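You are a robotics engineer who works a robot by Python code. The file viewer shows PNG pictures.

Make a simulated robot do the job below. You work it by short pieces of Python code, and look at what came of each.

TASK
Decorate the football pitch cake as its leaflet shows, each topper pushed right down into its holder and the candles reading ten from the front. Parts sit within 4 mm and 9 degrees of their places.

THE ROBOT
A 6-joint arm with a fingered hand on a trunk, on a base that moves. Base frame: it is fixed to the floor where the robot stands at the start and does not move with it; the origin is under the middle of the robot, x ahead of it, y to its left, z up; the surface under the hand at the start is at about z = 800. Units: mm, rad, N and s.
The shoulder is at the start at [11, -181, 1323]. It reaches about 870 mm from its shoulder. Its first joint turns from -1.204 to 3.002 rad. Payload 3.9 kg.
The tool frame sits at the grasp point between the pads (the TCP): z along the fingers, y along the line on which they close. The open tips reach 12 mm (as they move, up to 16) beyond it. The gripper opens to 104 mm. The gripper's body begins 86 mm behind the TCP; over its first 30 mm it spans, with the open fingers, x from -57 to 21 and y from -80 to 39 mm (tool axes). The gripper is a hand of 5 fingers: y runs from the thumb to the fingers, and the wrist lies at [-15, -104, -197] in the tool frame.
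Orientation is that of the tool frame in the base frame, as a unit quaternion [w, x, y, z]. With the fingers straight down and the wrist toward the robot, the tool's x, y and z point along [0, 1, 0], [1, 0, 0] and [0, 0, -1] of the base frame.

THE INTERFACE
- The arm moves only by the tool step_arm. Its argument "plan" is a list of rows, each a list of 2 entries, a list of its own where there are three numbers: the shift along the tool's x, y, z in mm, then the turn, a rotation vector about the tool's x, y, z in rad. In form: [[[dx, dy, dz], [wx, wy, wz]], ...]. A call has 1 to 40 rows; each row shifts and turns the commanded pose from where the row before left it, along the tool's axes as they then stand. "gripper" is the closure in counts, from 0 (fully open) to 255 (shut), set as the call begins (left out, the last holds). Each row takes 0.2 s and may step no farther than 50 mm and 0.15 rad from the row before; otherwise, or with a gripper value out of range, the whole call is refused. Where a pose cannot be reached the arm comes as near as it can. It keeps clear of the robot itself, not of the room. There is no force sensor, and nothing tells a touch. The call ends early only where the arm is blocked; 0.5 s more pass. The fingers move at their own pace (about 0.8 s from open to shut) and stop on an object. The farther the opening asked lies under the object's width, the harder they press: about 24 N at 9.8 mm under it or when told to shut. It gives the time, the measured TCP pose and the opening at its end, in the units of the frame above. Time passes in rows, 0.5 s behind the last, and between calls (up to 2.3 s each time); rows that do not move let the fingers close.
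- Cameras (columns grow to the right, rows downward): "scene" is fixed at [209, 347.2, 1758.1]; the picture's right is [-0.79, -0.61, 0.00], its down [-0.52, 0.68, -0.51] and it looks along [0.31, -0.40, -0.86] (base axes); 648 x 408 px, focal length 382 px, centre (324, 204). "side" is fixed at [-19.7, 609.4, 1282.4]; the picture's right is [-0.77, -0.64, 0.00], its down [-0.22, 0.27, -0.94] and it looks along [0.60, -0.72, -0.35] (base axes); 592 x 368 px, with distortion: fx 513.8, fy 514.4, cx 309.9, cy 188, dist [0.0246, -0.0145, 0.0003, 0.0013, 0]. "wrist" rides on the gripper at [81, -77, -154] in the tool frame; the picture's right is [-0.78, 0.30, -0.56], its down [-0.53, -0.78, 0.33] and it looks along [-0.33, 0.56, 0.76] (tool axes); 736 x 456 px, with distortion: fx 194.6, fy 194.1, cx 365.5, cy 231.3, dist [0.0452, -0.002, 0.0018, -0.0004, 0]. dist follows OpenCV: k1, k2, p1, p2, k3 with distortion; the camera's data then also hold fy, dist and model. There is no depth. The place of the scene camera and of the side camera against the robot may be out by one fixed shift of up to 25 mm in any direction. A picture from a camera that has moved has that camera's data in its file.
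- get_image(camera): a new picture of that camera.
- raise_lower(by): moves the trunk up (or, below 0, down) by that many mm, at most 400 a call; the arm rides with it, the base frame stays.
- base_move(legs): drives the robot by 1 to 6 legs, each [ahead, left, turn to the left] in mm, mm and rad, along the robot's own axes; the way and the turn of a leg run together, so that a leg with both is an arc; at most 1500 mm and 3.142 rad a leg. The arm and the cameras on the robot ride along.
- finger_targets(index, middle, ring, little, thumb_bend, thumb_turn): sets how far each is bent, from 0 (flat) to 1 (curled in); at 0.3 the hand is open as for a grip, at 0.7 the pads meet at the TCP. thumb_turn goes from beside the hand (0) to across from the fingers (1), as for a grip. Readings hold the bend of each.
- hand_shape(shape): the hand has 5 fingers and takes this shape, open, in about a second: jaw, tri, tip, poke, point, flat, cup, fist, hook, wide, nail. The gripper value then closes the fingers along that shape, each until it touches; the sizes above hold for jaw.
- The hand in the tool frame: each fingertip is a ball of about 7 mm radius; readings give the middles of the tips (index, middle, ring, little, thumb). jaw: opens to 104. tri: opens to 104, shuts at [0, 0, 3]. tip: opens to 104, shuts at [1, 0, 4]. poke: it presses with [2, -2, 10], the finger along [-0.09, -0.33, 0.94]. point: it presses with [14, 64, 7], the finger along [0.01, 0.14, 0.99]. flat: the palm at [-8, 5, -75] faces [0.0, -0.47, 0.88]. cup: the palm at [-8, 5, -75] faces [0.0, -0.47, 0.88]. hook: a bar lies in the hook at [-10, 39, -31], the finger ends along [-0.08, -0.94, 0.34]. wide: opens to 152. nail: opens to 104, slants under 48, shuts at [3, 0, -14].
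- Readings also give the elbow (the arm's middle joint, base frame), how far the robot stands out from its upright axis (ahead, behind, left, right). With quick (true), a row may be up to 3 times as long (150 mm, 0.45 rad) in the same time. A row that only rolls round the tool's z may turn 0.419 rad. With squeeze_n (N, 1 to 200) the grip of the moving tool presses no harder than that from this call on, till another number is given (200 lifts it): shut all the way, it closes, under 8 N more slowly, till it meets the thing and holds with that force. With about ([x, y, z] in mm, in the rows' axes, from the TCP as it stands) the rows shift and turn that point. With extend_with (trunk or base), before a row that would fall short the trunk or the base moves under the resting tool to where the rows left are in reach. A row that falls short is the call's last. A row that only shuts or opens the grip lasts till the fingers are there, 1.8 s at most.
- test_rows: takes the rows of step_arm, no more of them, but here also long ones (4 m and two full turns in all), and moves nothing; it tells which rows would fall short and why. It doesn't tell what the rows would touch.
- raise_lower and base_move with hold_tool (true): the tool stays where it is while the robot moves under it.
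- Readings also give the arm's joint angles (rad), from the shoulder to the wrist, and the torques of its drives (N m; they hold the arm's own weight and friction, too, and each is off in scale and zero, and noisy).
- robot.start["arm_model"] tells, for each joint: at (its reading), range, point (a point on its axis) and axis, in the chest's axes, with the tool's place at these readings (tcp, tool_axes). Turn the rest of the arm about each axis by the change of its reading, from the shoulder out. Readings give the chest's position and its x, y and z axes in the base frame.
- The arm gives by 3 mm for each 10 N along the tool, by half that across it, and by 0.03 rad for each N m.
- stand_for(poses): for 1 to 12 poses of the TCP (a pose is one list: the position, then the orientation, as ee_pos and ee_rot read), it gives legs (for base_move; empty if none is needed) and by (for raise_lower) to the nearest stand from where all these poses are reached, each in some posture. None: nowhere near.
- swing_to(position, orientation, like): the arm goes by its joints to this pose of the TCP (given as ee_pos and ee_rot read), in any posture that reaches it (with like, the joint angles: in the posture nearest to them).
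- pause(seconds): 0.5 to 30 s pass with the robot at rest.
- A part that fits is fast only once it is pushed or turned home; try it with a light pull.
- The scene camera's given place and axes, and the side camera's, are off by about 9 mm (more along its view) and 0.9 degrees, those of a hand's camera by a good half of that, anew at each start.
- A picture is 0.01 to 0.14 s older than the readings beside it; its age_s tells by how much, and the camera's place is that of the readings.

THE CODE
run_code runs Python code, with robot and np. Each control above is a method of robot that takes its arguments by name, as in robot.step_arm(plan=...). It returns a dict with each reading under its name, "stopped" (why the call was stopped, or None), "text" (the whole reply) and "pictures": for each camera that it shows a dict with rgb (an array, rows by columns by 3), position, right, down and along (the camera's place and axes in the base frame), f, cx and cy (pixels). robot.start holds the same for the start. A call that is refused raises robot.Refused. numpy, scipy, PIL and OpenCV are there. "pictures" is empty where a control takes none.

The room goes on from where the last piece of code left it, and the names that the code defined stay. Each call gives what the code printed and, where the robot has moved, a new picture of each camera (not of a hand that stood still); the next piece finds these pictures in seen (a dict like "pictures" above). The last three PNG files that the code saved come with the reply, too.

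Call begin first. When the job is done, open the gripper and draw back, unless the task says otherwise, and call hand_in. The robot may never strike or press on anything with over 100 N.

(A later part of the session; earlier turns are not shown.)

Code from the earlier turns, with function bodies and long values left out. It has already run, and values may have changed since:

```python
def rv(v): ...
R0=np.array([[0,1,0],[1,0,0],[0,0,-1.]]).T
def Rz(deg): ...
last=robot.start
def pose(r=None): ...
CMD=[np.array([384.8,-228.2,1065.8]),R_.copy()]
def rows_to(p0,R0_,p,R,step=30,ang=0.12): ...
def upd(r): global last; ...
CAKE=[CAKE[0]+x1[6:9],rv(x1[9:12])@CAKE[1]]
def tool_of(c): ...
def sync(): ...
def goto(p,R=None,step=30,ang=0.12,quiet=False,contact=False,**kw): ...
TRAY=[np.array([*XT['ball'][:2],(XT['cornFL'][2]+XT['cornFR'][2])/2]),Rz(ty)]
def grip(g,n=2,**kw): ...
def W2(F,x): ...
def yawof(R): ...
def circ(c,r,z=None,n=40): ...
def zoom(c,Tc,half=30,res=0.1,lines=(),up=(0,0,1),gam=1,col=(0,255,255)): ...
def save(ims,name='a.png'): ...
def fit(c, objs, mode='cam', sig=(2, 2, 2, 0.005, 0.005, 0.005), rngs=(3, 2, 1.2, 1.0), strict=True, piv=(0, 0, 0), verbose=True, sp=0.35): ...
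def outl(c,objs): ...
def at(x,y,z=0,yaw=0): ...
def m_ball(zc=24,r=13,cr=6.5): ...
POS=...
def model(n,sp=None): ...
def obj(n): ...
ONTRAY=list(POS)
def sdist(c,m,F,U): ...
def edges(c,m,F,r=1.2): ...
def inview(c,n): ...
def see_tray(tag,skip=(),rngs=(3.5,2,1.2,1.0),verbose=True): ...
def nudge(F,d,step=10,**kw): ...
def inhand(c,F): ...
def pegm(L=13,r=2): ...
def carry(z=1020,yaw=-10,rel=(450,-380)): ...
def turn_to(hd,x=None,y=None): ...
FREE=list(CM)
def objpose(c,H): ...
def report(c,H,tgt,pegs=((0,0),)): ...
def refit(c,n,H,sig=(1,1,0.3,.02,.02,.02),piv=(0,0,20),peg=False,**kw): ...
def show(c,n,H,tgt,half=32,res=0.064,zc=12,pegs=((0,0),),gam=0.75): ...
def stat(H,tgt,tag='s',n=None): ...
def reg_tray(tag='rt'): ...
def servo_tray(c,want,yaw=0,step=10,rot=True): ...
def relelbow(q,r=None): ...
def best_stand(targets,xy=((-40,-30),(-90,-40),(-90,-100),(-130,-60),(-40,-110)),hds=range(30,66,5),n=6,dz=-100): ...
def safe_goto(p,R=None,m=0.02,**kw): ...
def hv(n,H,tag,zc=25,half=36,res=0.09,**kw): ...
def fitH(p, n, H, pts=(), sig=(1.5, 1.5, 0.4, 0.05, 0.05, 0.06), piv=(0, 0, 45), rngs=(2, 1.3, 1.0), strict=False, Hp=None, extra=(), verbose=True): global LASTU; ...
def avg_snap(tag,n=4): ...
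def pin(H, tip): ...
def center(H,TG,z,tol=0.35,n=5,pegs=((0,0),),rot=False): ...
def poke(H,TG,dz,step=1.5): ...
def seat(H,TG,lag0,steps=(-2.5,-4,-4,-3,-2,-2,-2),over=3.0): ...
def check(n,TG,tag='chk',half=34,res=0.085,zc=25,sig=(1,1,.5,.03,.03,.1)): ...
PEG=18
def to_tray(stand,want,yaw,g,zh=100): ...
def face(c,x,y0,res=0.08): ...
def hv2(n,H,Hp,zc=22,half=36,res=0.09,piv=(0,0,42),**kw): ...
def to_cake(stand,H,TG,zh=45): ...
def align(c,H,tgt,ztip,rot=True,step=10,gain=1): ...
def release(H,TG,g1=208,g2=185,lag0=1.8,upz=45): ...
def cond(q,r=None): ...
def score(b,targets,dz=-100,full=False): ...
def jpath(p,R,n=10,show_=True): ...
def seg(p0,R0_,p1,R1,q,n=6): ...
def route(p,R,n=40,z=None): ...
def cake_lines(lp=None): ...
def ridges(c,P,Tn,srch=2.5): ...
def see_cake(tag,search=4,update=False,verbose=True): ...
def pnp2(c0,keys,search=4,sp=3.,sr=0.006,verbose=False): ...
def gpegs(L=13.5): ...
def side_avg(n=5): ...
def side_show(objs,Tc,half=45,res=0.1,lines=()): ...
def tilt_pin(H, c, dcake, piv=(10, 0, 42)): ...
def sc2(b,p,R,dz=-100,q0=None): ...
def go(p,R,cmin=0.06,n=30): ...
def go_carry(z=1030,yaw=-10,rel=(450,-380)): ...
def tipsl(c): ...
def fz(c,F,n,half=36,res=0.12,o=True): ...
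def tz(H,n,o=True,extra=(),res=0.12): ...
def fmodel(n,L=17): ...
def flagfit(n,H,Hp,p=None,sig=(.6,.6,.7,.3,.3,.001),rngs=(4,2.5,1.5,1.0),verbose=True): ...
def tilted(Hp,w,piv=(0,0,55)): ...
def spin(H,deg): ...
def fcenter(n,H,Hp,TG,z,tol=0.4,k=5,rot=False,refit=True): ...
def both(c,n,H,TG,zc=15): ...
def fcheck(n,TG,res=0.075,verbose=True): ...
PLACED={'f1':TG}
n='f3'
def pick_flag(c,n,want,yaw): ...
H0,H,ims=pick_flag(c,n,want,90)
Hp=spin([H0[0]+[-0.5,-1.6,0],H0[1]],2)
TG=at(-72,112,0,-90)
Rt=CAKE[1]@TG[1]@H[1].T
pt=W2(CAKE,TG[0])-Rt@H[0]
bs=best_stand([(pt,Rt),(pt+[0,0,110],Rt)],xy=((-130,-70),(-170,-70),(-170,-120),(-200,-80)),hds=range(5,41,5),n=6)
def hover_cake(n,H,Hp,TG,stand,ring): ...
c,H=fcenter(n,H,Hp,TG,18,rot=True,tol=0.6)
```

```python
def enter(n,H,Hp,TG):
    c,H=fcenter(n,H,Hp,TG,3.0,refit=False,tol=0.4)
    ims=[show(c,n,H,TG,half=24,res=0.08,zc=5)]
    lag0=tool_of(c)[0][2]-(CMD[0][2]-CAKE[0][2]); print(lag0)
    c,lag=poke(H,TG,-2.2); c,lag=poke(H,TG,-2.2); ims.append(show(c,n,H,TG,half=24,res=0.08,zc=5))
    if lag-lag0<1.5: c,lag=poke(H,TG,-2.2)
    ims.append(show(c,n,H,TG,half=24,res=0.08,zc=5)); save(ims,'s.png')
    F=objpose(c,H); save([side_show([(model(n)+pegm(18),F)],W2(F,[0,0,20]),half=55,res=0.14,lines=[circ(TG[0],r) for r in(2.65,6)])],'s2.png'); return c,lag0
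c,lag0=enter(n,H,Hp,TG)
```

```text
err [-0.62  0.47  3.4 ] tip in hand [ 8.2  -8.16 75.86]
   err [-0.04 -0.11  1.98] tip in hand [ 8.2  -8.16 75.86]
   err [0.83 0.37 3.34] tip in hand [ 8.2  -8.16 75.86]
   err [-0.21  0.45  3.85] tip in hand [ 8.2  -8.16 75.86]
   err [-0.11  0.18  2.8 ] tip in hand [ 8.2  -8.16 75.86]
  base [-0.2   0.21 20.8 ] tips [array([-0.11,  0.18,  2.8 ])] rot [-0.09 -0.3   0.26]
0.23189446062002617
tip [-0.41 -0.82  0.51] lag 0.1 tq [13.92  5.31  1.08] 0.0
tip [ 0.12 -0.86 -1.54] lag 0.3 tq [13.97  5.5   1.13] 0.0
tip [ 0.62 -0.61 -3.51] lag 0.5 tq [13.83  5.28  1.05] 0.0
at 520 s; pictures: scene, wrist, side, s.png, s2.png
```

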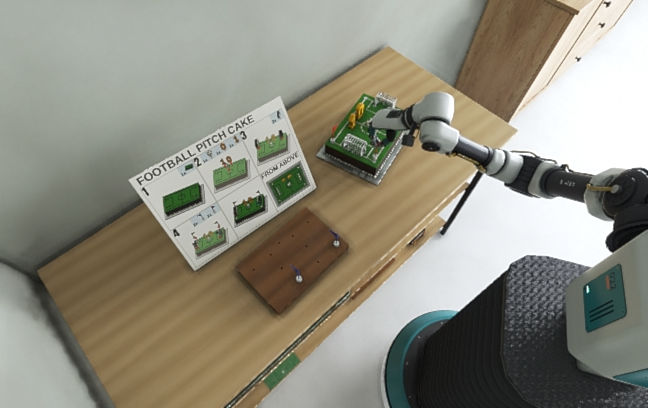

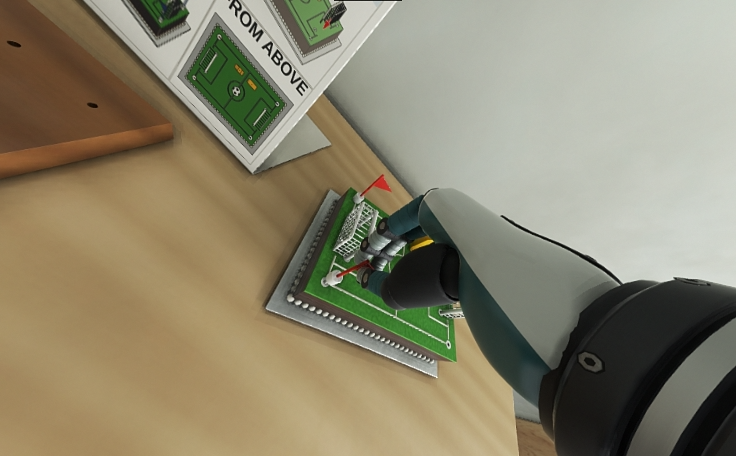

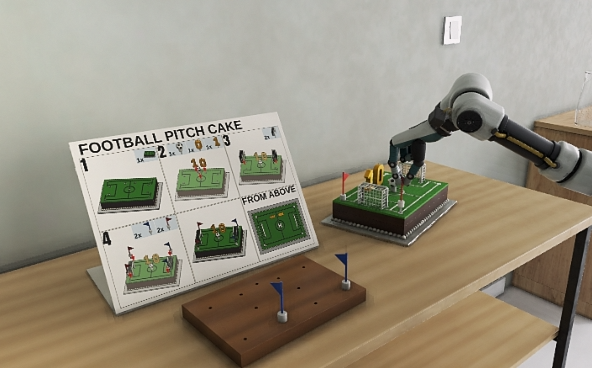

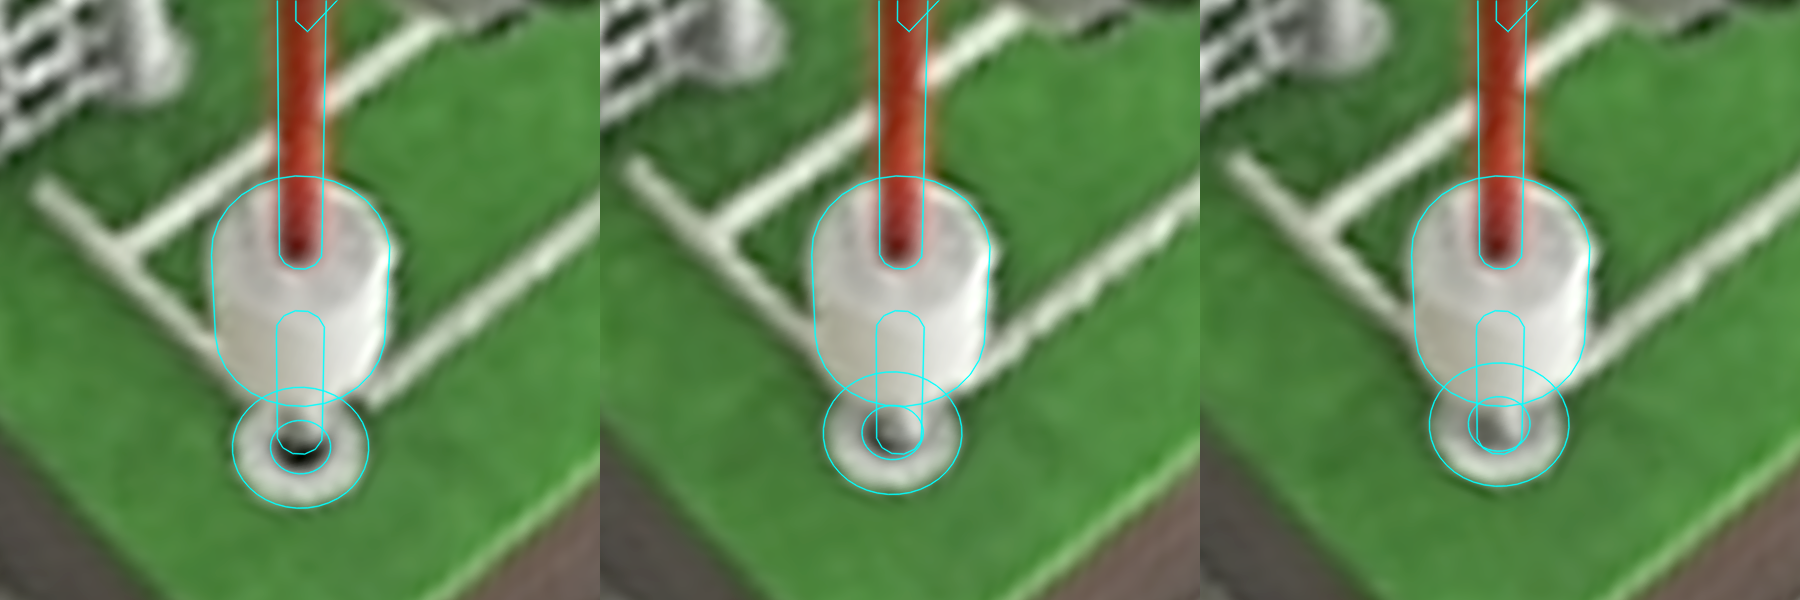

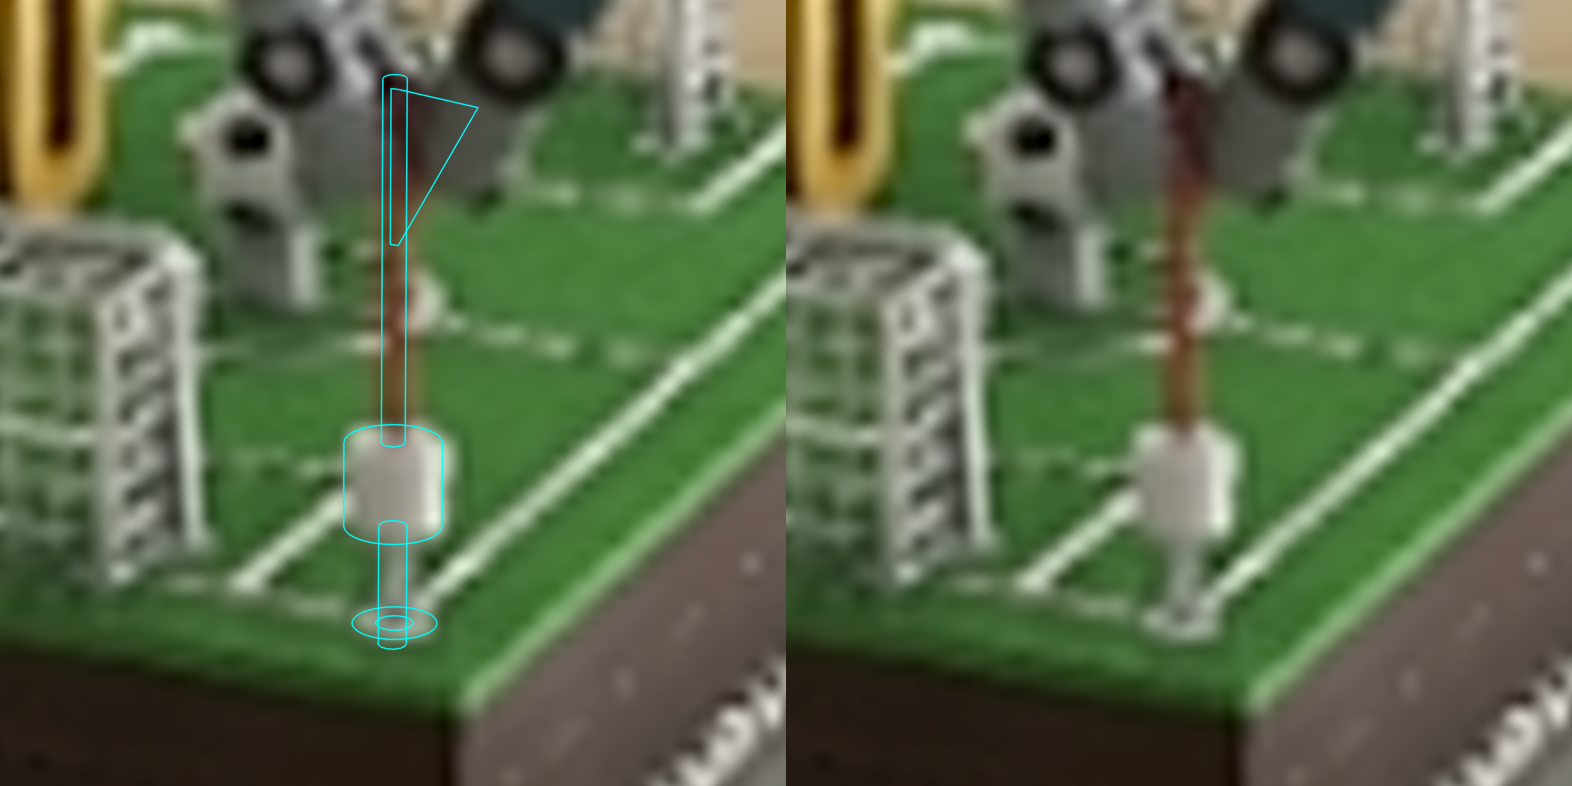

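```python
def seat_flag(n,H,TG,lag0):
    ims=[]
    for dz in (-4,-4,-3,-2.5,-1.5,-1.3,-1.2):
        c,lag=poke(H,TG,dz,step=2); z=W2(objpose(c,H),[0,0,-PEG])[2]
        if (lag-lag0>1.7) or z<-20.0: break
    ims.append(zoom(c,W2(TG,[0,0,28]),42,0.1,outl(c,[(model(n),TG)]),gam=.8)[0]); return c,z,ims
c,z,ims=seat_flag(n,H,TG,lag0)
if z<-17.3:
    poke(H,TG,1.0); grip(228,n=2); grip(200,n=2)
    c,F,ims=fcheck(n,TG)
save(ims,'s.png')
```

```text
tip [ 0.01 -0.78 -8.39] lag -0.4 tq [15.05  5.46  1.07] 0.0
tip [ -0.27  -0.45 -12.68] lag -0.6 tq [14.96  5.26  0.99] 0.0
tip [  0.45  -0.32 -14.14] lag 0.9 tq [13.65  5.32  1.15] 0.0
tip [  0.56  -0.38 -17.05] lag 0.5 tq [13.48  5.85  1.1 ] 0.0
tip [  0.4   -1.01 -18.86] lag 0.2 tq [14.25  5.11  0.88] 0.0
tip [  0.35  -0.51 -18.97] lag 1.4 tq [13.93  5.52  0.65] 0.0
tip [  0.16  -0.75 -19.12] lag 2.4 tq [11.33  5.03  0.59] 0.0
tip [  0.07  -0.73 -19.05] lag 1.5 tq [13.19  4.67  0.5 ] 0.0
open 11.7 tips [[7.8, 12.4, 3.8], [-8.1, 13.0, 4.4], [-24.9, -7.6, -56.1], [-35.4, -7.9, -62.5], [-0.1, -12.6, 3.3]] bend [0.66, 0.65, 0.96, 0.96, 0.65, 1.0]
open 23.6 tips [[8.1, 18.0, 4.3], [-8.0, 17.3, 3.3], [-25.0, -6.4, -55.0], [-35.4, -7.9, -62.5], [-0.7, -19.1, 3.0]] bend [0.62, 0.62, 0.95, 0.96, 0.61, 1.0]
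fit n 132 mad 0.15 d [ 0.15 -0.34  0.07] [ 0.1   0.02 -0.1 ] bias 0.09
f3 offset [ 0.15 -0.34  0.07] rot [ 0.1   0.02 -0.1 ]
at 527 s; pictures: scene, wrist, side, s.png
```

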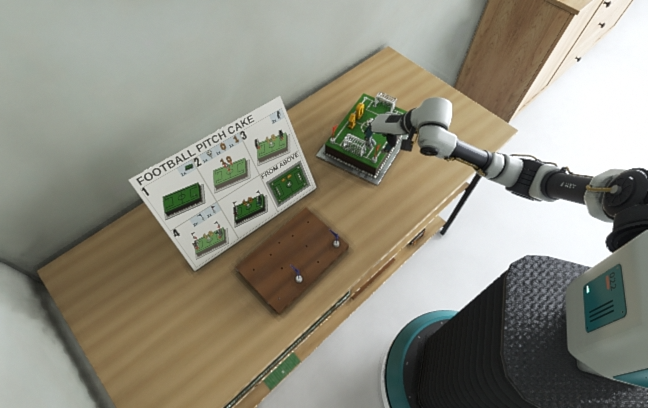

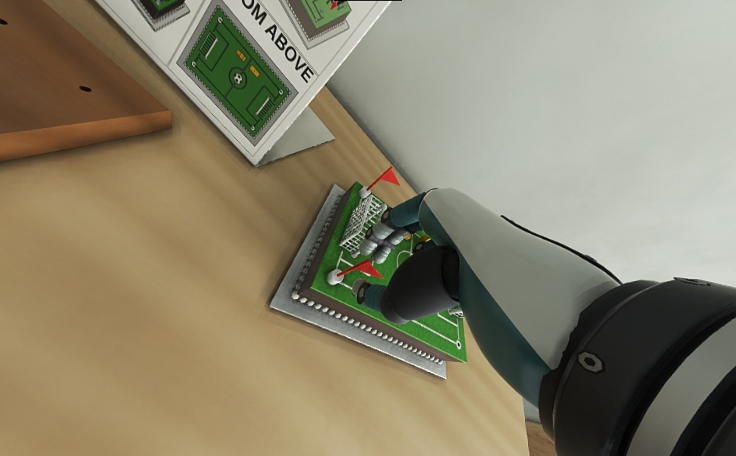

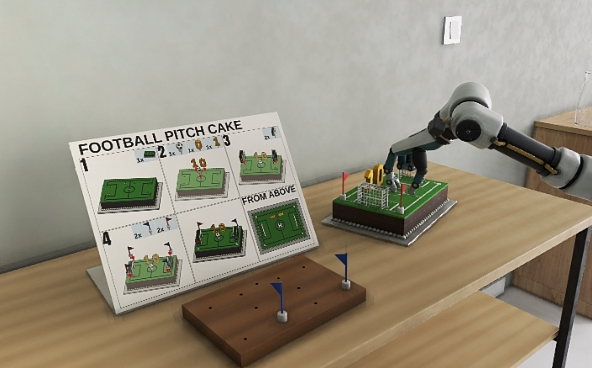

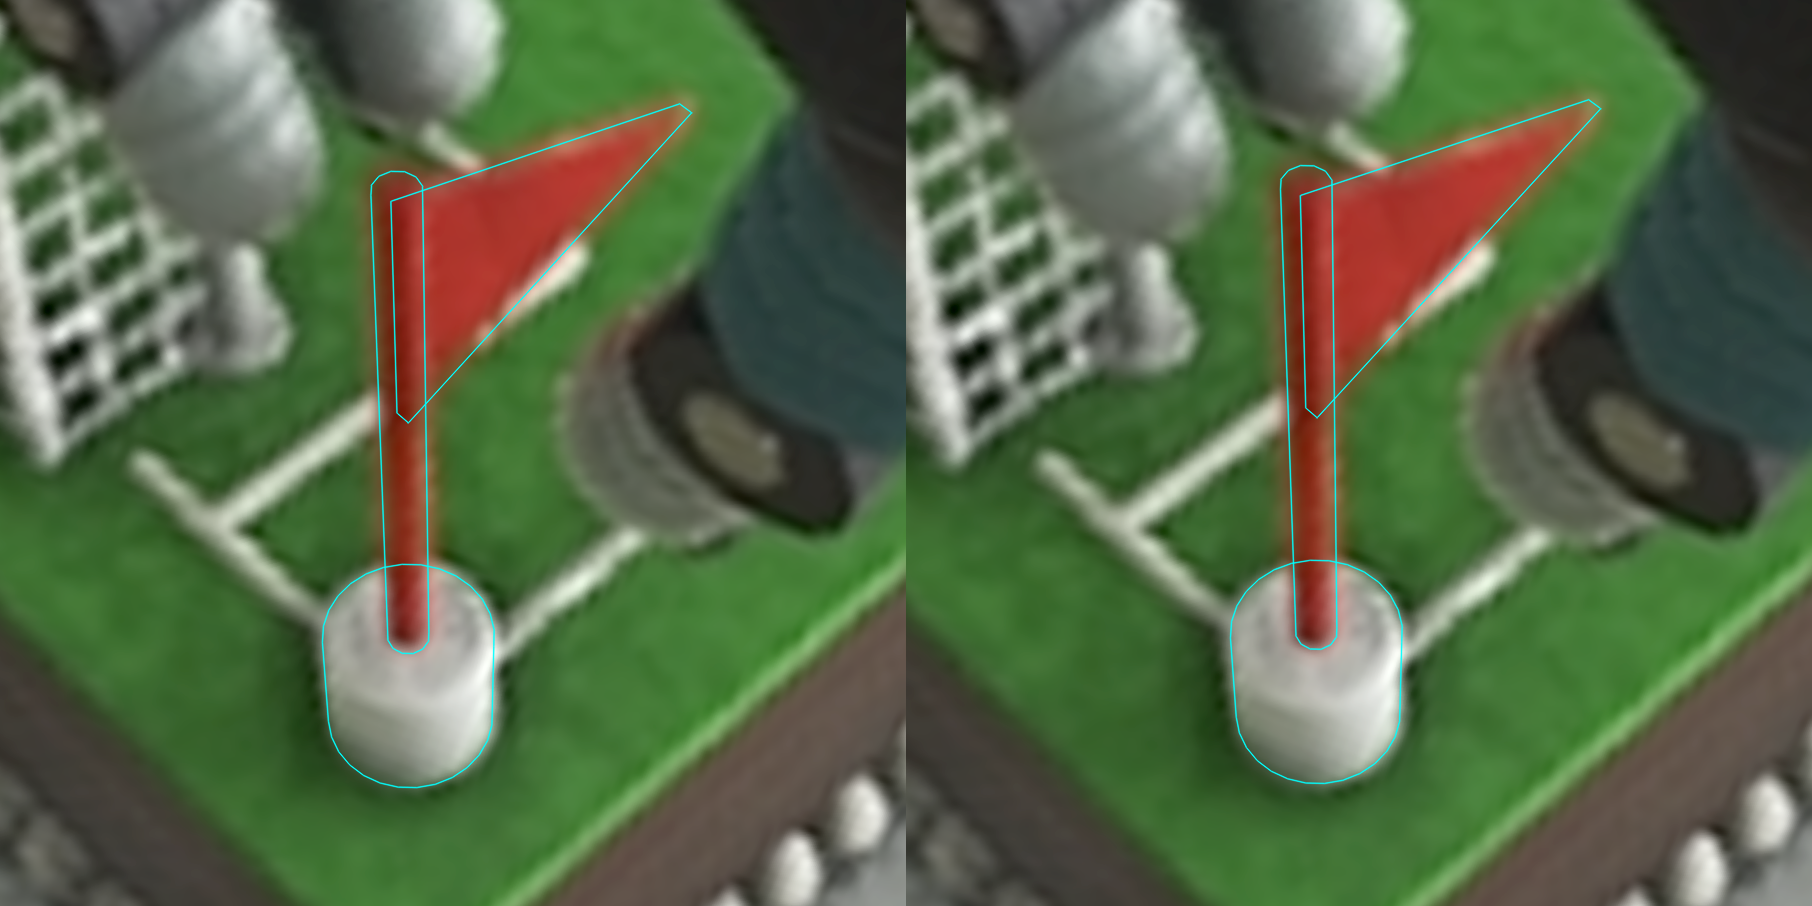

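```python
PLACED['f3']=TG
nudge(CAKE,[0,0,30],step=8,quiet=True); safe_goto([CMD[0][0],CMD[0][1],1030],step=20)
go_carry()
for n in ('f2','f4'):
  for yaw in (0,15):
    Rg=TRAY[1]@Rz(yaw)@R0; p=W2(TRAY,[POS[n][0]+8,POS[n][1],57])
    print(n,yaw,best_stand([(p,Rg),(p+[0,0,110],Rg)],xy=((-135,-70),(-135,-130),(-170,-70),(-170,-130)),hds=range(25,76,5),n=4))
```

```text
at [ 489.  -299.5 1028.5] err [ 0.07  0.02 -1.5 ] rot [-0.08 -0.21  0.19] open 23.6 q [ 0.48  0.76  1.99  0.54 -1.66  0.48] 
direct [  0.27   0.09 203.3 ]
at [ 415.3 -274.3 1029.2] err [-0.59  0.27 -0.8 ] rot [-0.09  0.07 -0.05] open 23.6 q [ 0.31  0.99  2.25  0.8  -1.66  0.68] 
f2 0 [((0.29, 0.29, 300, 1340, 0.389), -170, -130, 45), ((0.27, 0.27, 280, 1348, 0.432), -170, -70, 40), ((0.24, 0.24, 308, 1305, 0.416), -170, -130, 50), ((0.22, 0.22, 290, 1307, 0.454), -170, -70, 45)]
f2 15 [((0.33, 0.33, 295, 1321, 0.424), -170, -130, 45), ((0.31, 0.31, 279, 1326, 0.458), -170, -70, 40), ((0.28, 0.28, 305, 1279, 0.444), -170, -130, 50), ((0.25, 0.25, 290, 1281, 0.467), -170, -70, 45)]
f4 0 [((0.19, 0.21, 249, 1327, 0.481), -170, -130, 35), ((0.15, 0.15, 262, 1280, 0.455), -170, -130, 40), ((0.13, 0.2, 243, 1329, 0.458), -170, -70, 30), ((0.13, 0.13, 257, 1282, 0.422), -170, -70, 35)]
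f4 15 [((0.22, 0.22, 252, 1301, 0.446), -170, -130, 35), ((0.19, 0.2, 249, 1302, 0.417), -170, -70, 30), ((0.16, 0.16, 268, 1251, 0.405), -170, -130, 40), ((0.14, 0.14, 267, 1253, 0.372), -170, -70, 35)]
at 532 s; pictures: scene, wrist, side
```

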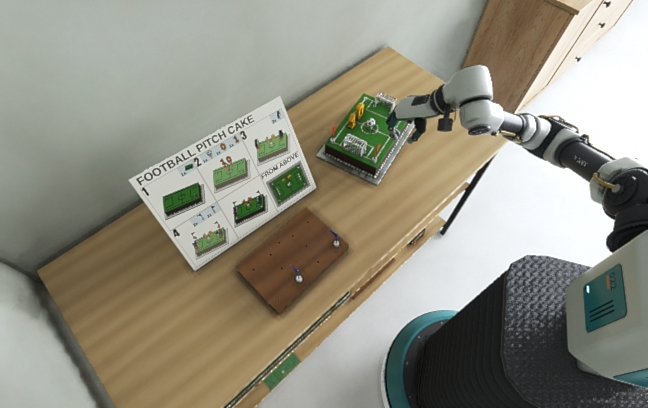

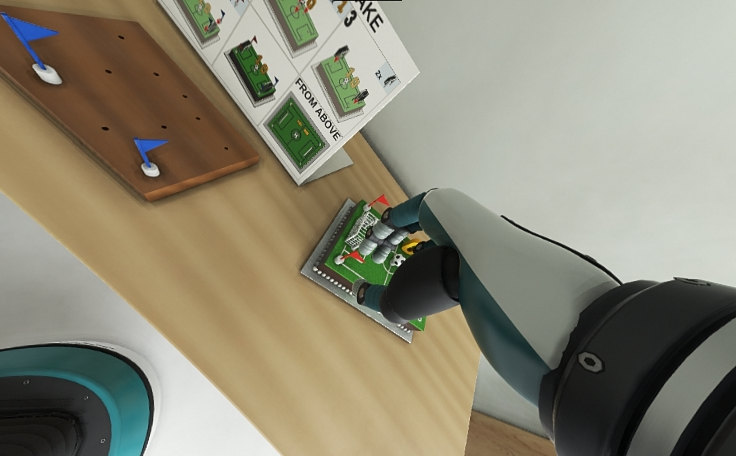

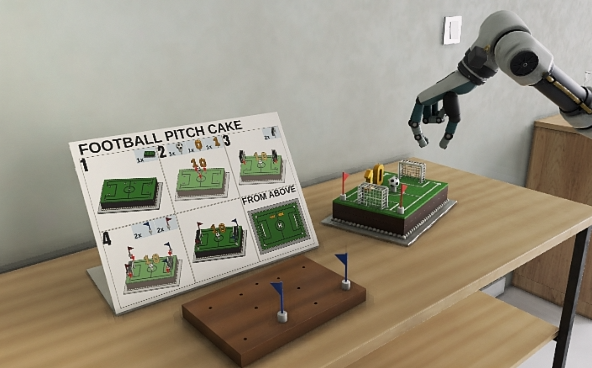

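```python
for n in ('f2','f4'):
  for yaw in (0,30,50):
    Rg=TRAY[1]@Rz(yaw)@R0; p=W2(TRAY,[POS[n][0]+8,POS[n][1],57])
    print(n,yaw,best_stand([(p,Rg),(p+[0,0,110],Rg)],xy=((-135,-200),(-170,-130),(-170,-200),(-215,-130)),hds=range(30,71,5),n=4))
```

```text
f2 0 [((0.36, 0.36, 333, 1388, 0.318), -215, -130, 45), ((0.33, 0.33, 340, 1356, 0.352), -215, -130, 50), ((0.31, 0.31, 326, 1335, 0.309), -170, -200, 50), ((0.29, 0.29, 332, 1303, 0.346), -170, -200, 55)]
f2 30 [((0.45, 0.45, 332, 1344, 0.383), -215, -130, 45), ((0.39, 0.39, 341, 1303, 0.407), -215, -130, 50), ((0.38, 0.38, 319, 1291, 0.389), -170, -200, 50), ((0.37, 0.37, 426, 1107, 0.185), -215, -130, 70)]
f2 50 [((0.46, 0.46, 417, 1120, 0.245), -215, -130, 65), ((0.44, 0.44, 346, 1304, 0.383), -215, -130, 45), ((0.43, 0.43, 329, 1250, 0.404), -170, -200, 50), ((0.42, 0.42, 338, 1342, 0.351), -215, -130, 40)]
f4 0 [((0.28, 0.28, 287, 1367, 0.449), -215, -130, 35), ((0.24, 0.24, 263, 1327, 0.46), -170, -200, 40), ((0.23, 0.23, 278, 1405, 0.424), -215, -130, 30), ((0.22, 0.22, 298, 1324, 0.46), -215, -130, 40)]
f4 30 [((0.35, 0.35, 408, 1131, 0.168), -215, -130, 55), ((0.34, 0.34, 288, 1355, 0.466), -215, -130, 30), ((0.3, 0.3, 300, 1313, 0.453), -215, -130, 35), ((0.28, 0.28, 396, 1049, 0.124), -170, -130, 55)]
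f4 50 [((0.4, 0.4, 398, 1146, 0.235), -215, -130, 50), ((0.36, 0.36, 387, 1065, 0.187), -170, -130, 50), ((0.31, 0.44, 415, 1046, 0.134), -170, -200, 60), ((0.31, 0.31, 364, 1183, 0.313), -215, -130, 45)]
at 532 s; pictures: none, as the robot has not moved
```

```python
ST=(-205,-130,42)
for n in ('f2','f4'):
  for yaw in (30,40):
    Rg=TRAY[1]@Rz(yaw)@R0; p=W2(TRAY,[POS[n][0],POS[n][1],57]); print(n,yaw,score(ST,[(p+[25,-15,0],Rg),(p+[0,25,0],Rg),(p+[0,0,110],Rg)],full=True))
r=turn_to(ST[2],ST[0],ST[1]); print(r['stopped'])
r=upd(robot.hand_shape(shape='poke')); print(r['fingertips'],r['bend'])
n='f4'; YW=35; Rg=TRAY[1]@Rz(YW)@R0
go(W2(TRAY,[POS[n][0]+15,POS[n][1]-12,170]),Rg); safe_goto(W2(TRAY,[POS[n][0]+15,POS[n][1]-12,110]),step=20)
c=reg_tray(); c=see_tray('t')
```

```text
f2 30 (0.32, 0.32, 318, 1330, 0.358)
f2 40 (0.36, 0.36, 323, 1312, 0.367)
f4 30 (0.21, 0.21, 303, 1241, 0.367)
f4 40 (0.23, 0.23, 314, 1218, 0.347)
base [-203.6 -128.3] 41.768623265037014 tcp [ 384.4 -109.9 1030.7] cmd diff [-0.76  2.06  0.7 ] [-0.14  0.21  0.33]
None
[[1.8, 5.8, 4.5], [-10.6, -2.5, -45.1], [-24.8, -7.3, -50.4], [-38.1, -7.7, -56.2], [12.4, 1.3, -37.2]] [0.66, 0.92, 0.92, 0.92, 1.0, 0.92]
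direct [  0.16   0.13 196.96]
at [442.1 -18.1 996.1] err [0.51 0.98 0.29] rot [-0.28 -0.23  0.09] open 0.3 q [ 0.66  0.31  1.81  0.15 -1.79  0.24] 
at [443.1 -18.5 933.8] err [ 1.51  0.58 -2.01] rot [-0.28 -0.23  0.03] open 0.3 q [ 0.54  0.3   1.77  0.13 -1.63  0.26] 
fit n 205 mad 0.09 d [-2.42 -2.48 -1.73] [ 0.08 -0.21 -0.43] bias 0.04
tray [558.88  77.07 825.05] -8.560457733321792 shift [ 1.97 -5.17 -0.76]
fit n 203 mad 0.09 d [ 0.27 -0.07 -0.61] [-0.12 -0.03 -0.1 ] bias 0.04
tool in tray [ -99.36 -112.2   109.91] yaw 35.53 z axis [  0.19  -0.41 -57.3 ]
at 539 s; pictures: scene, wrist, side, r.png
```

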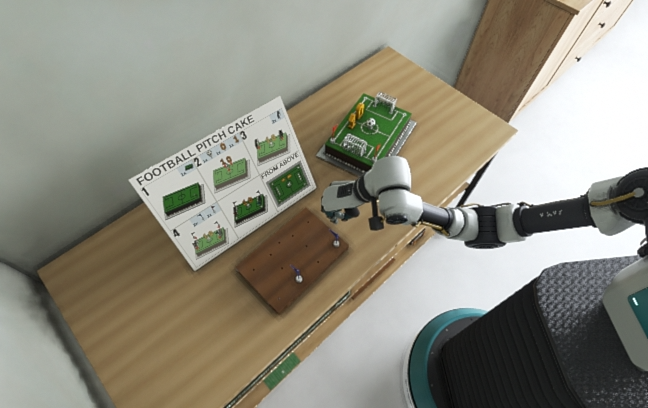

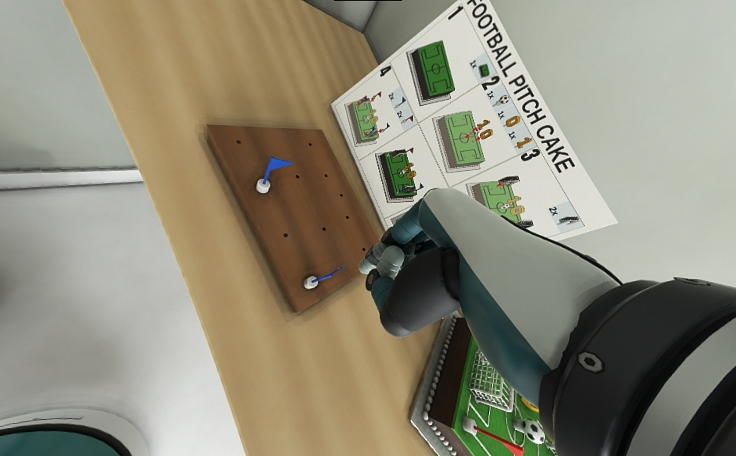

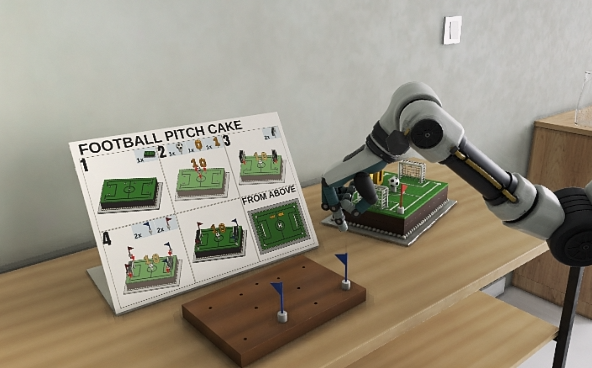

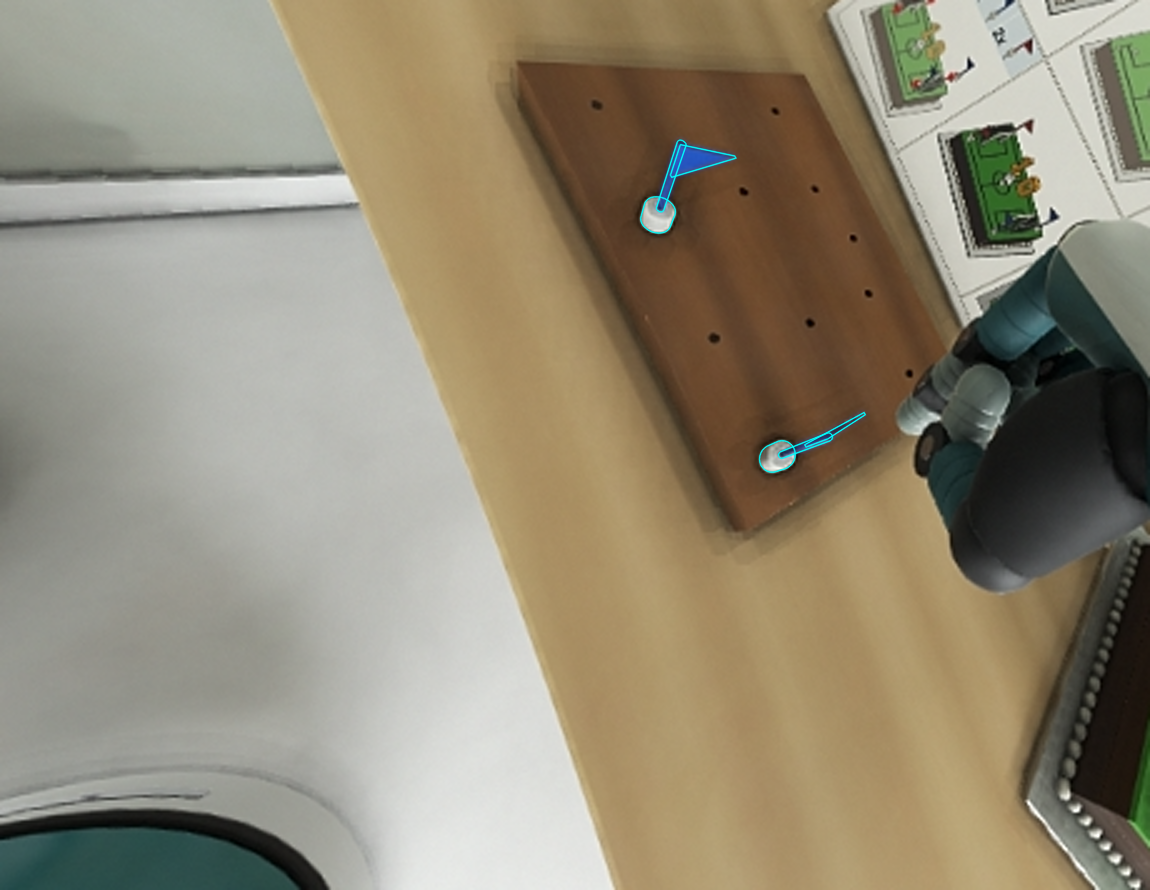

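```python
r=upd(robot.finger_targets(thumb_bend=0.4,thumb_turn=1.0)); print(r['fingertips'],r['bend'])
BALL=np.array([1.8,5.8,4.3])
def push_pt(n,th,z=54,rc=17.5):
    t=np.radians(th); b=np.array([POS[n][0]+rc*np.cos(t)+7.3*np.sin(t),POS[n][1]+rc*np.sin(t)-7.3*np.cos(t),z]); return b-Rz(YW)@R0@BALL
c=see_tray('t',verbose=False)
servo_tray(c,push_pt(n,-20,82),YW); c=see_tray('t',verbose=False)
servo_tray(c,push_pt(n,-20,54),YW,step=6,rot=False); c=see_tray('t',verbose=False); print(push_pt(n,-20,54),last['fingertips'])
def pv(c,n,res=0.13): return zoom(c,W2(obj(n)[1],[0,0,38]),40,res,outl(c,[obj(n)])+tipsl(c)[:1],gam=.8)[0]
save([pv(c,n)],'s.png')
```

```text
[[2.4, 1.7, 2.8], [-7.9, -3.0, -47.5], [-25.5, -6.4, -56.0], [-36.3, -9.3, -60.5], [7.0, -5.6, -29.7]] [0.71, 0.93, 0.95, 0.96, 1.0, 0.98]
tool in tray [ -99.41 -112.24  110.13] yaw 35.53 z axis [  0.21  -0.45 -57.3 ]
tool in tray [-104.21 -122.26   86.9 ] yaw 35.00 z axis [  0.08   0.19 -57.3 ]
tool in tray [-105.19 -123.41   58.08] yaw 35.09 z axis [  0.02   0.3  -57.3 ]
[-104.62 -122.24   58.3 ] [[2.4, 1.7, 2.8], [-7.9, -3.0, -47.5], [-25.5, -6.4, -56.0], [-36.3, -9.3, -60.5], [3.4, -23.2, -2.1]]
at 543 s; pictures: scene, wrist, side, s.png
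```

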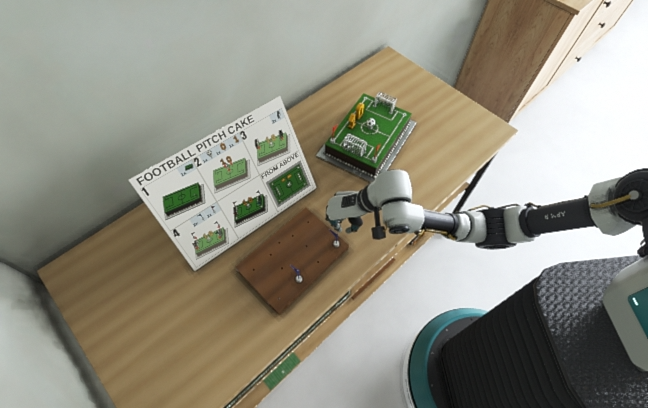

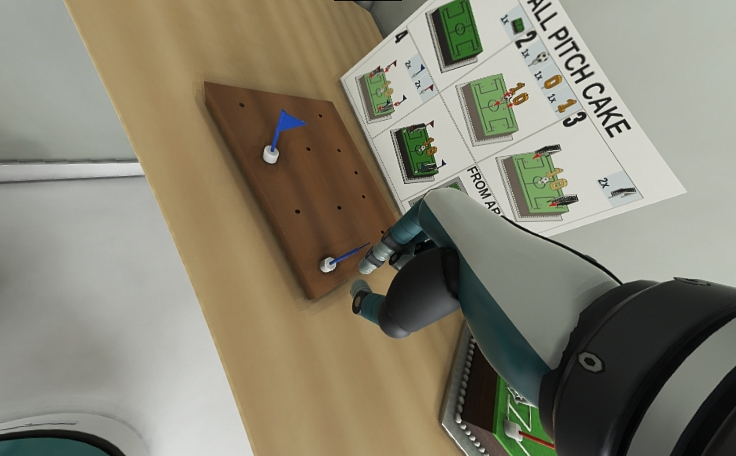

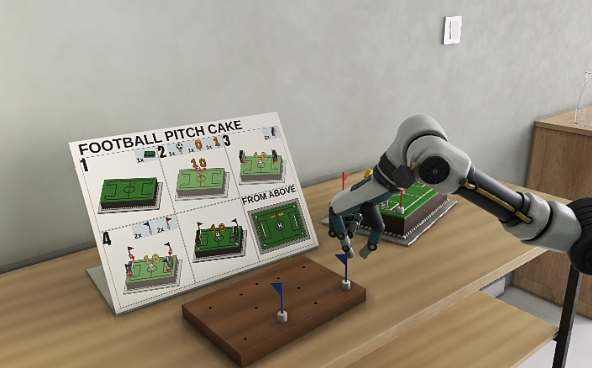

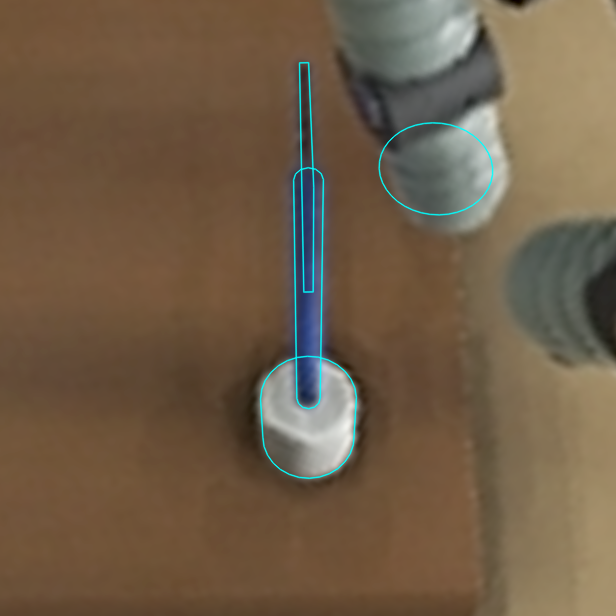

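```python
r=upd(robot.finger_targets(thumb_bend=0.4,thumb_turn=1.0)); print(r['fingertips'],r['bend'])
upd(robot.pause(seconds=1)); print(last['fingertips'],last['bend'])
c=see_tray('t',verbose=False); save([pv(c,n)],'s.png')
```

```text
[[2.4, 1.7, 2.8], [-7.9, -3.0, -47.5], [-25.5, -6.4, -56.0], [-36.3, -9.3, -60.5], [2.2, -34.1, 1.8]] [0.71, 0.93, 0.95, 0.96, 0.55, 0.99]
[[2.4, 1.7, 2.8], [-7.9, -3.0, -47.5], [-25.5, -6.4, -56.0], [-36.3, -9.3, -60.5], [2.3, -36.5, 2.7]] [0.71, 0.93, 0.95, 0.96, 0.55, 0.99]
tool in tray [-105.31 -123.32   58.22] yaw 35.04 z axis [  0.01   0.25 -57.3 ]
at 545 s; pictures: scene, wrist, side, s.png
```

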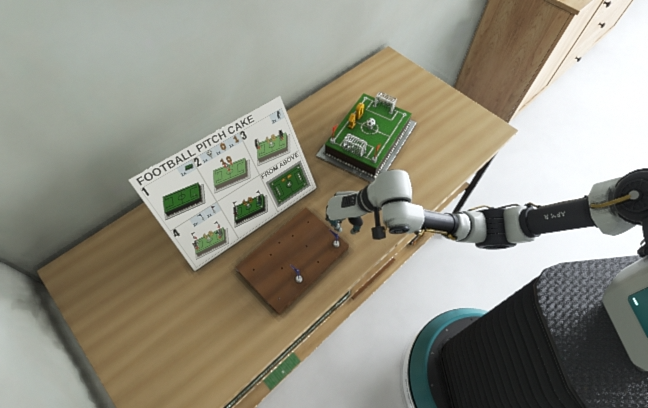

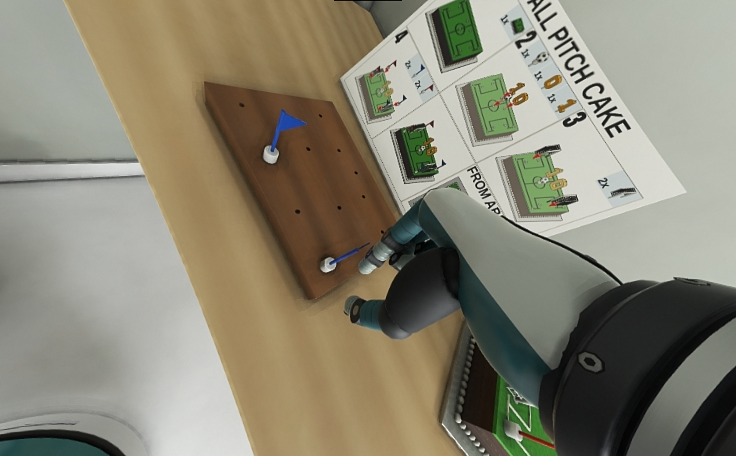

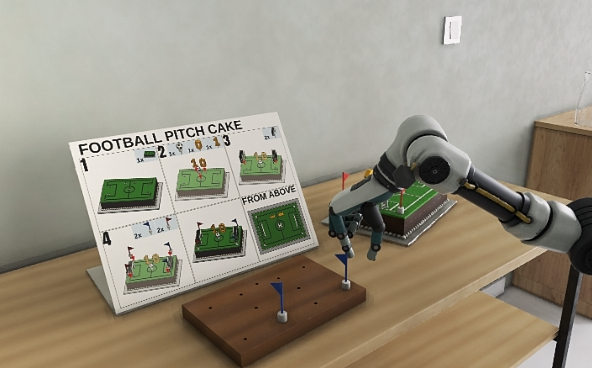

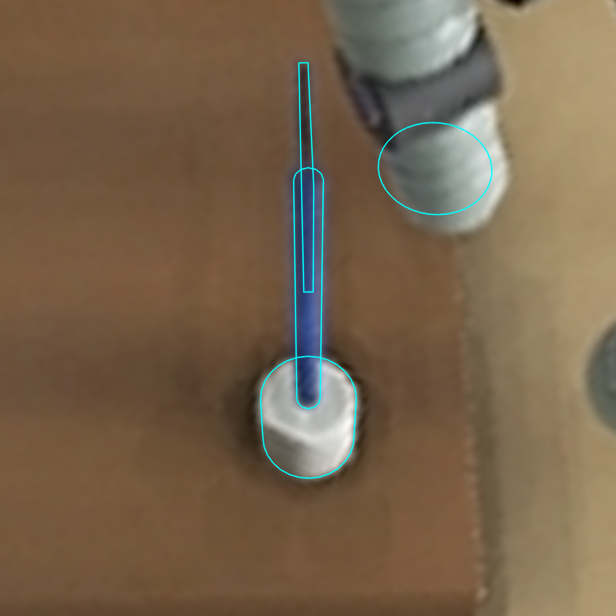

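```python
BALL=np.array([2.2,1.8,3.2])
def arc(c,n,ths,rc=18):
    t,_=tool_of(c); rows=[]; p=CMD[0].copy(); off=CMD[0]-TRAY[1]@t
    for th in ths:
        q=TRAY[1]@push_pt(n,th,53.6,rc)+off; rows+=rows_to(p,CMD[1],q,CMD[1],5,0.1); p=q
    r=upd(robot.step_arm(plan=rows)); print(r['stopped']); CMD[0]=p
def yawfit(c,n,y0):
    best=None
    for y in (y0-16,y0-8,y0,y0+8,y0+16):
        F,U=fit(c,[(model(n),at(POS[n][0],POS[n][1],0,y))],'obj',sig=(1,1,.5,.02,.02,.2),rngs=(3,2,1.2),strict=False,verbose=False)
        print('   ',y,len(U),round(yawof(F[1]),1),F[0]-[*POS[n][:2],0],F[1][:2,2]*57.3)
        if best is None or len(U)>best[0]: best=(len(U),F)
    return best[1]
arc(c,n,[-10,0,7,14,21,28])
POS[n][2]=28; c=see_tray('t',verbose=False); save([pv(c,n,0.1)],'s.png')
```

```text
None
tool in tray [ -97.86 -106.73   58.32] yaw 34.78 z axis [  0.3    0.56 -57.3 ]
at 547 s; pictures: scene, wrist, side, s.png
```

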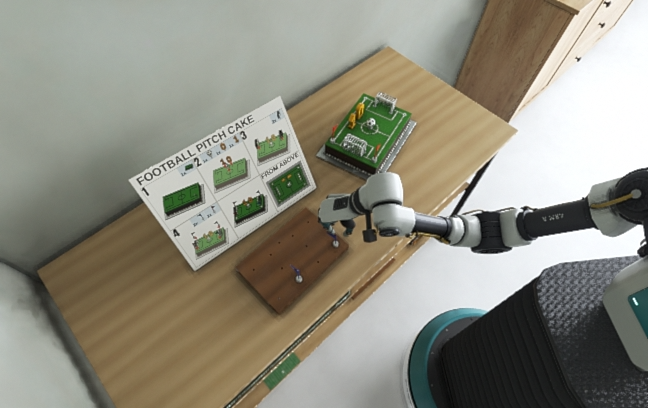

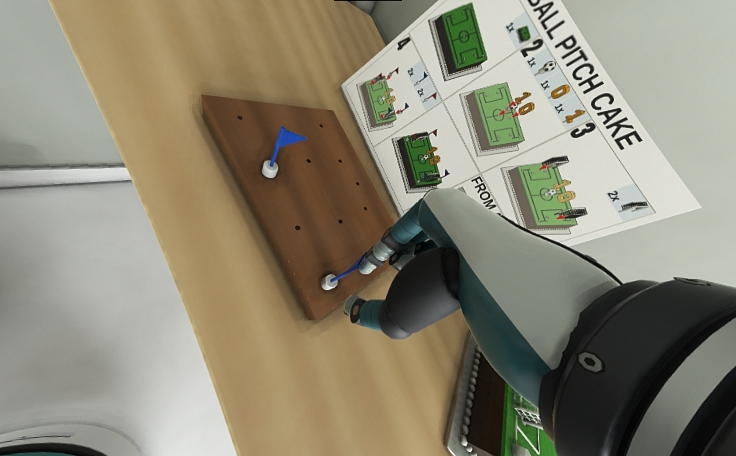

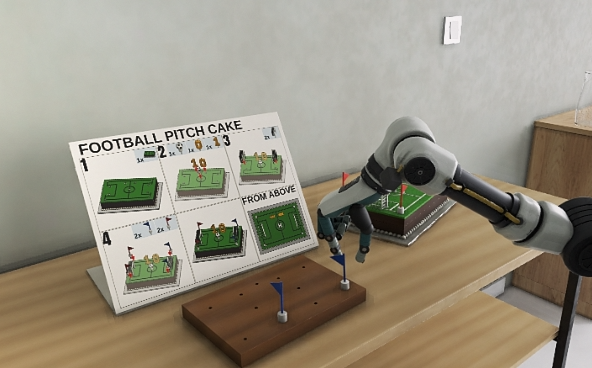

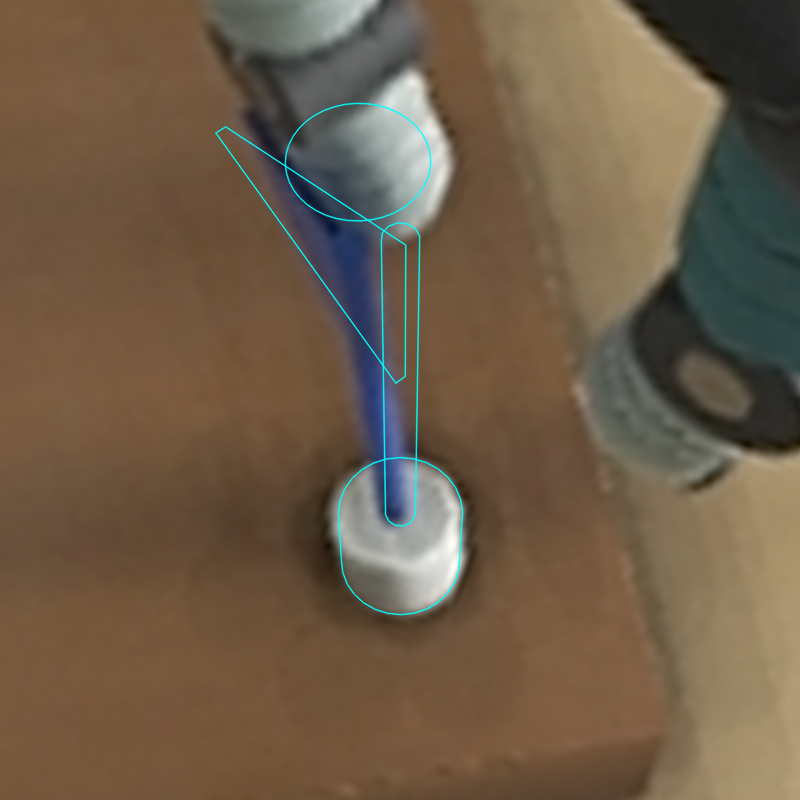

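```python
arc(c,n,[35,42])
POS[n][2]=28; c=see_tray('t',skip=(n,),verbose=False); save([pv(c,n,0.1)],'s.png'); print(last['fingertips'][0])
```

```text
None
tool in tray [-95.67 -99.6   55.61] yaw 34.88 z axis [ -0.    0.3 -57.3]
[2.4, 1.7, 2.8]
at 548 s; pictures: scene, wrist, side, s.png
```

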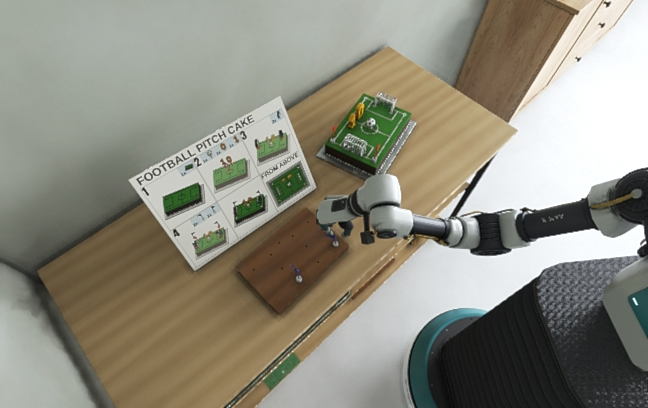

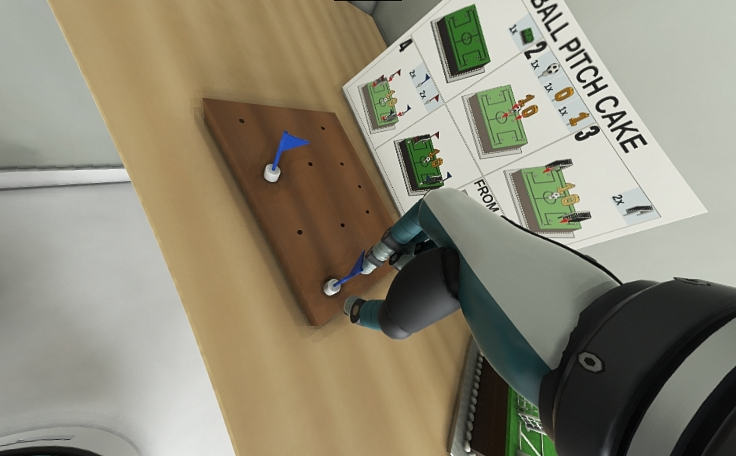

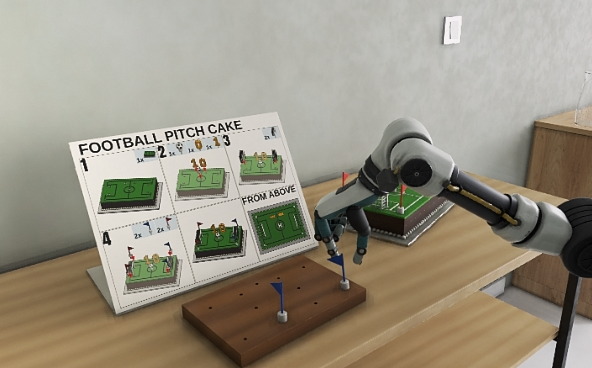

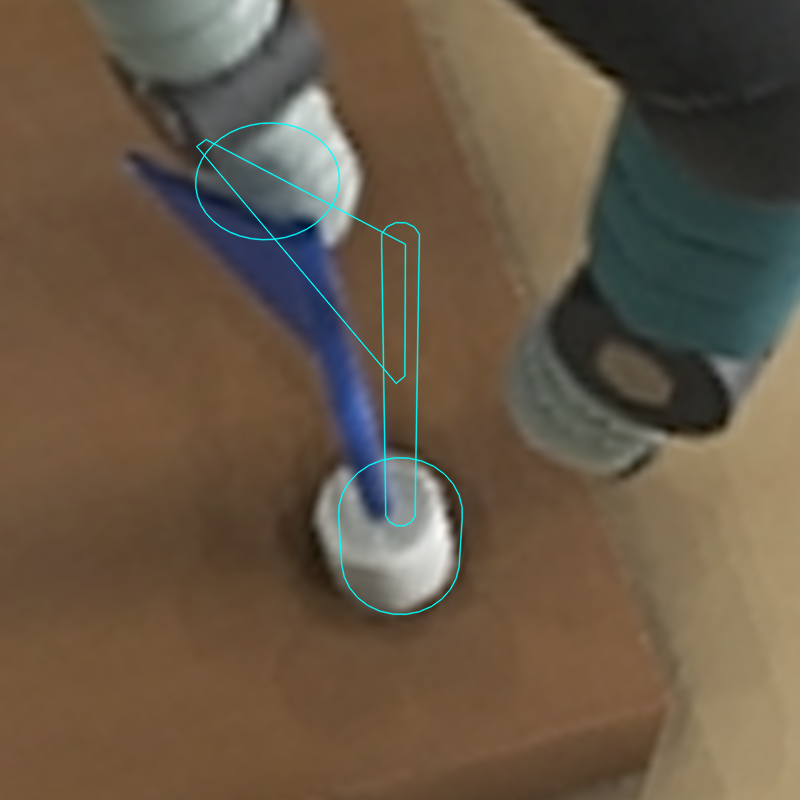

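```python
def lean(c,n,y0,tl):
    F0=at(POS[n][0],POS[n][1],0,y0); F0=[F0[0],rv(np.radians(tl))@F0[1]]
    F,U=fit(c,[(model(n),F0)],'obj',sig=(1.5,1.5,1,.1,.1,.3),rngs=(5,3,2,1.2),strict=False,verbose=False)
    print('  n',len(U),'yaw %.1f'%yawof(F[1]),'off',F[0]-[*POS[n][:2],0],'lean',F[1][:2,2]*57.3); return F
F1=lean(c,n,26,[-7,0,0]); ims=[zoom(c,W2(obj(n)[1],[0,0,38]),40,0.1,outl(c,[(model(n),F1)]),gam=.8)[0]]
t0=tool_of(c)[0]; p0=pose()[0]
off=CMD[0]+TRAY[1]@(push_pt(n,51,53.6,18)-push_pt(n,42,53.6,18)); goto(off,step=2,quiet=True)
c=see_tray('t',skip=(n,),verbose=False); F2=lean(c,n,36,[-7,-2,0]); print(last['fingertips'][0],pose()[0]-p0,np.array(last['joint torques']))
ims.append(zoom(c,W2(obj(n)[1],[0,0,38]),40,0.1,outl(c,[(model(n),F2)]),gam=.8)[0]); save(ims,'s.png')
```

```text
n 134 yaw 29.3 off [0.67 0.69 0.17] lean [2.17 6.22]
tool in tray [-96.82 -97.48  56.14] yaw 34.87 z axis [  0.07   0.32 -57.3 ]
  n 129 yaw 36.1 off [0.19 0.56 0.37] lean [-0.18  4.98]
[2.4, 1.7, 2.8] [-0.5  2.1  0.2] [19.96  1.58 -0.54  6.47 -0.87  1.01 -0.16]
at 549 s; pictures: scene, wrist, side, s.png
```

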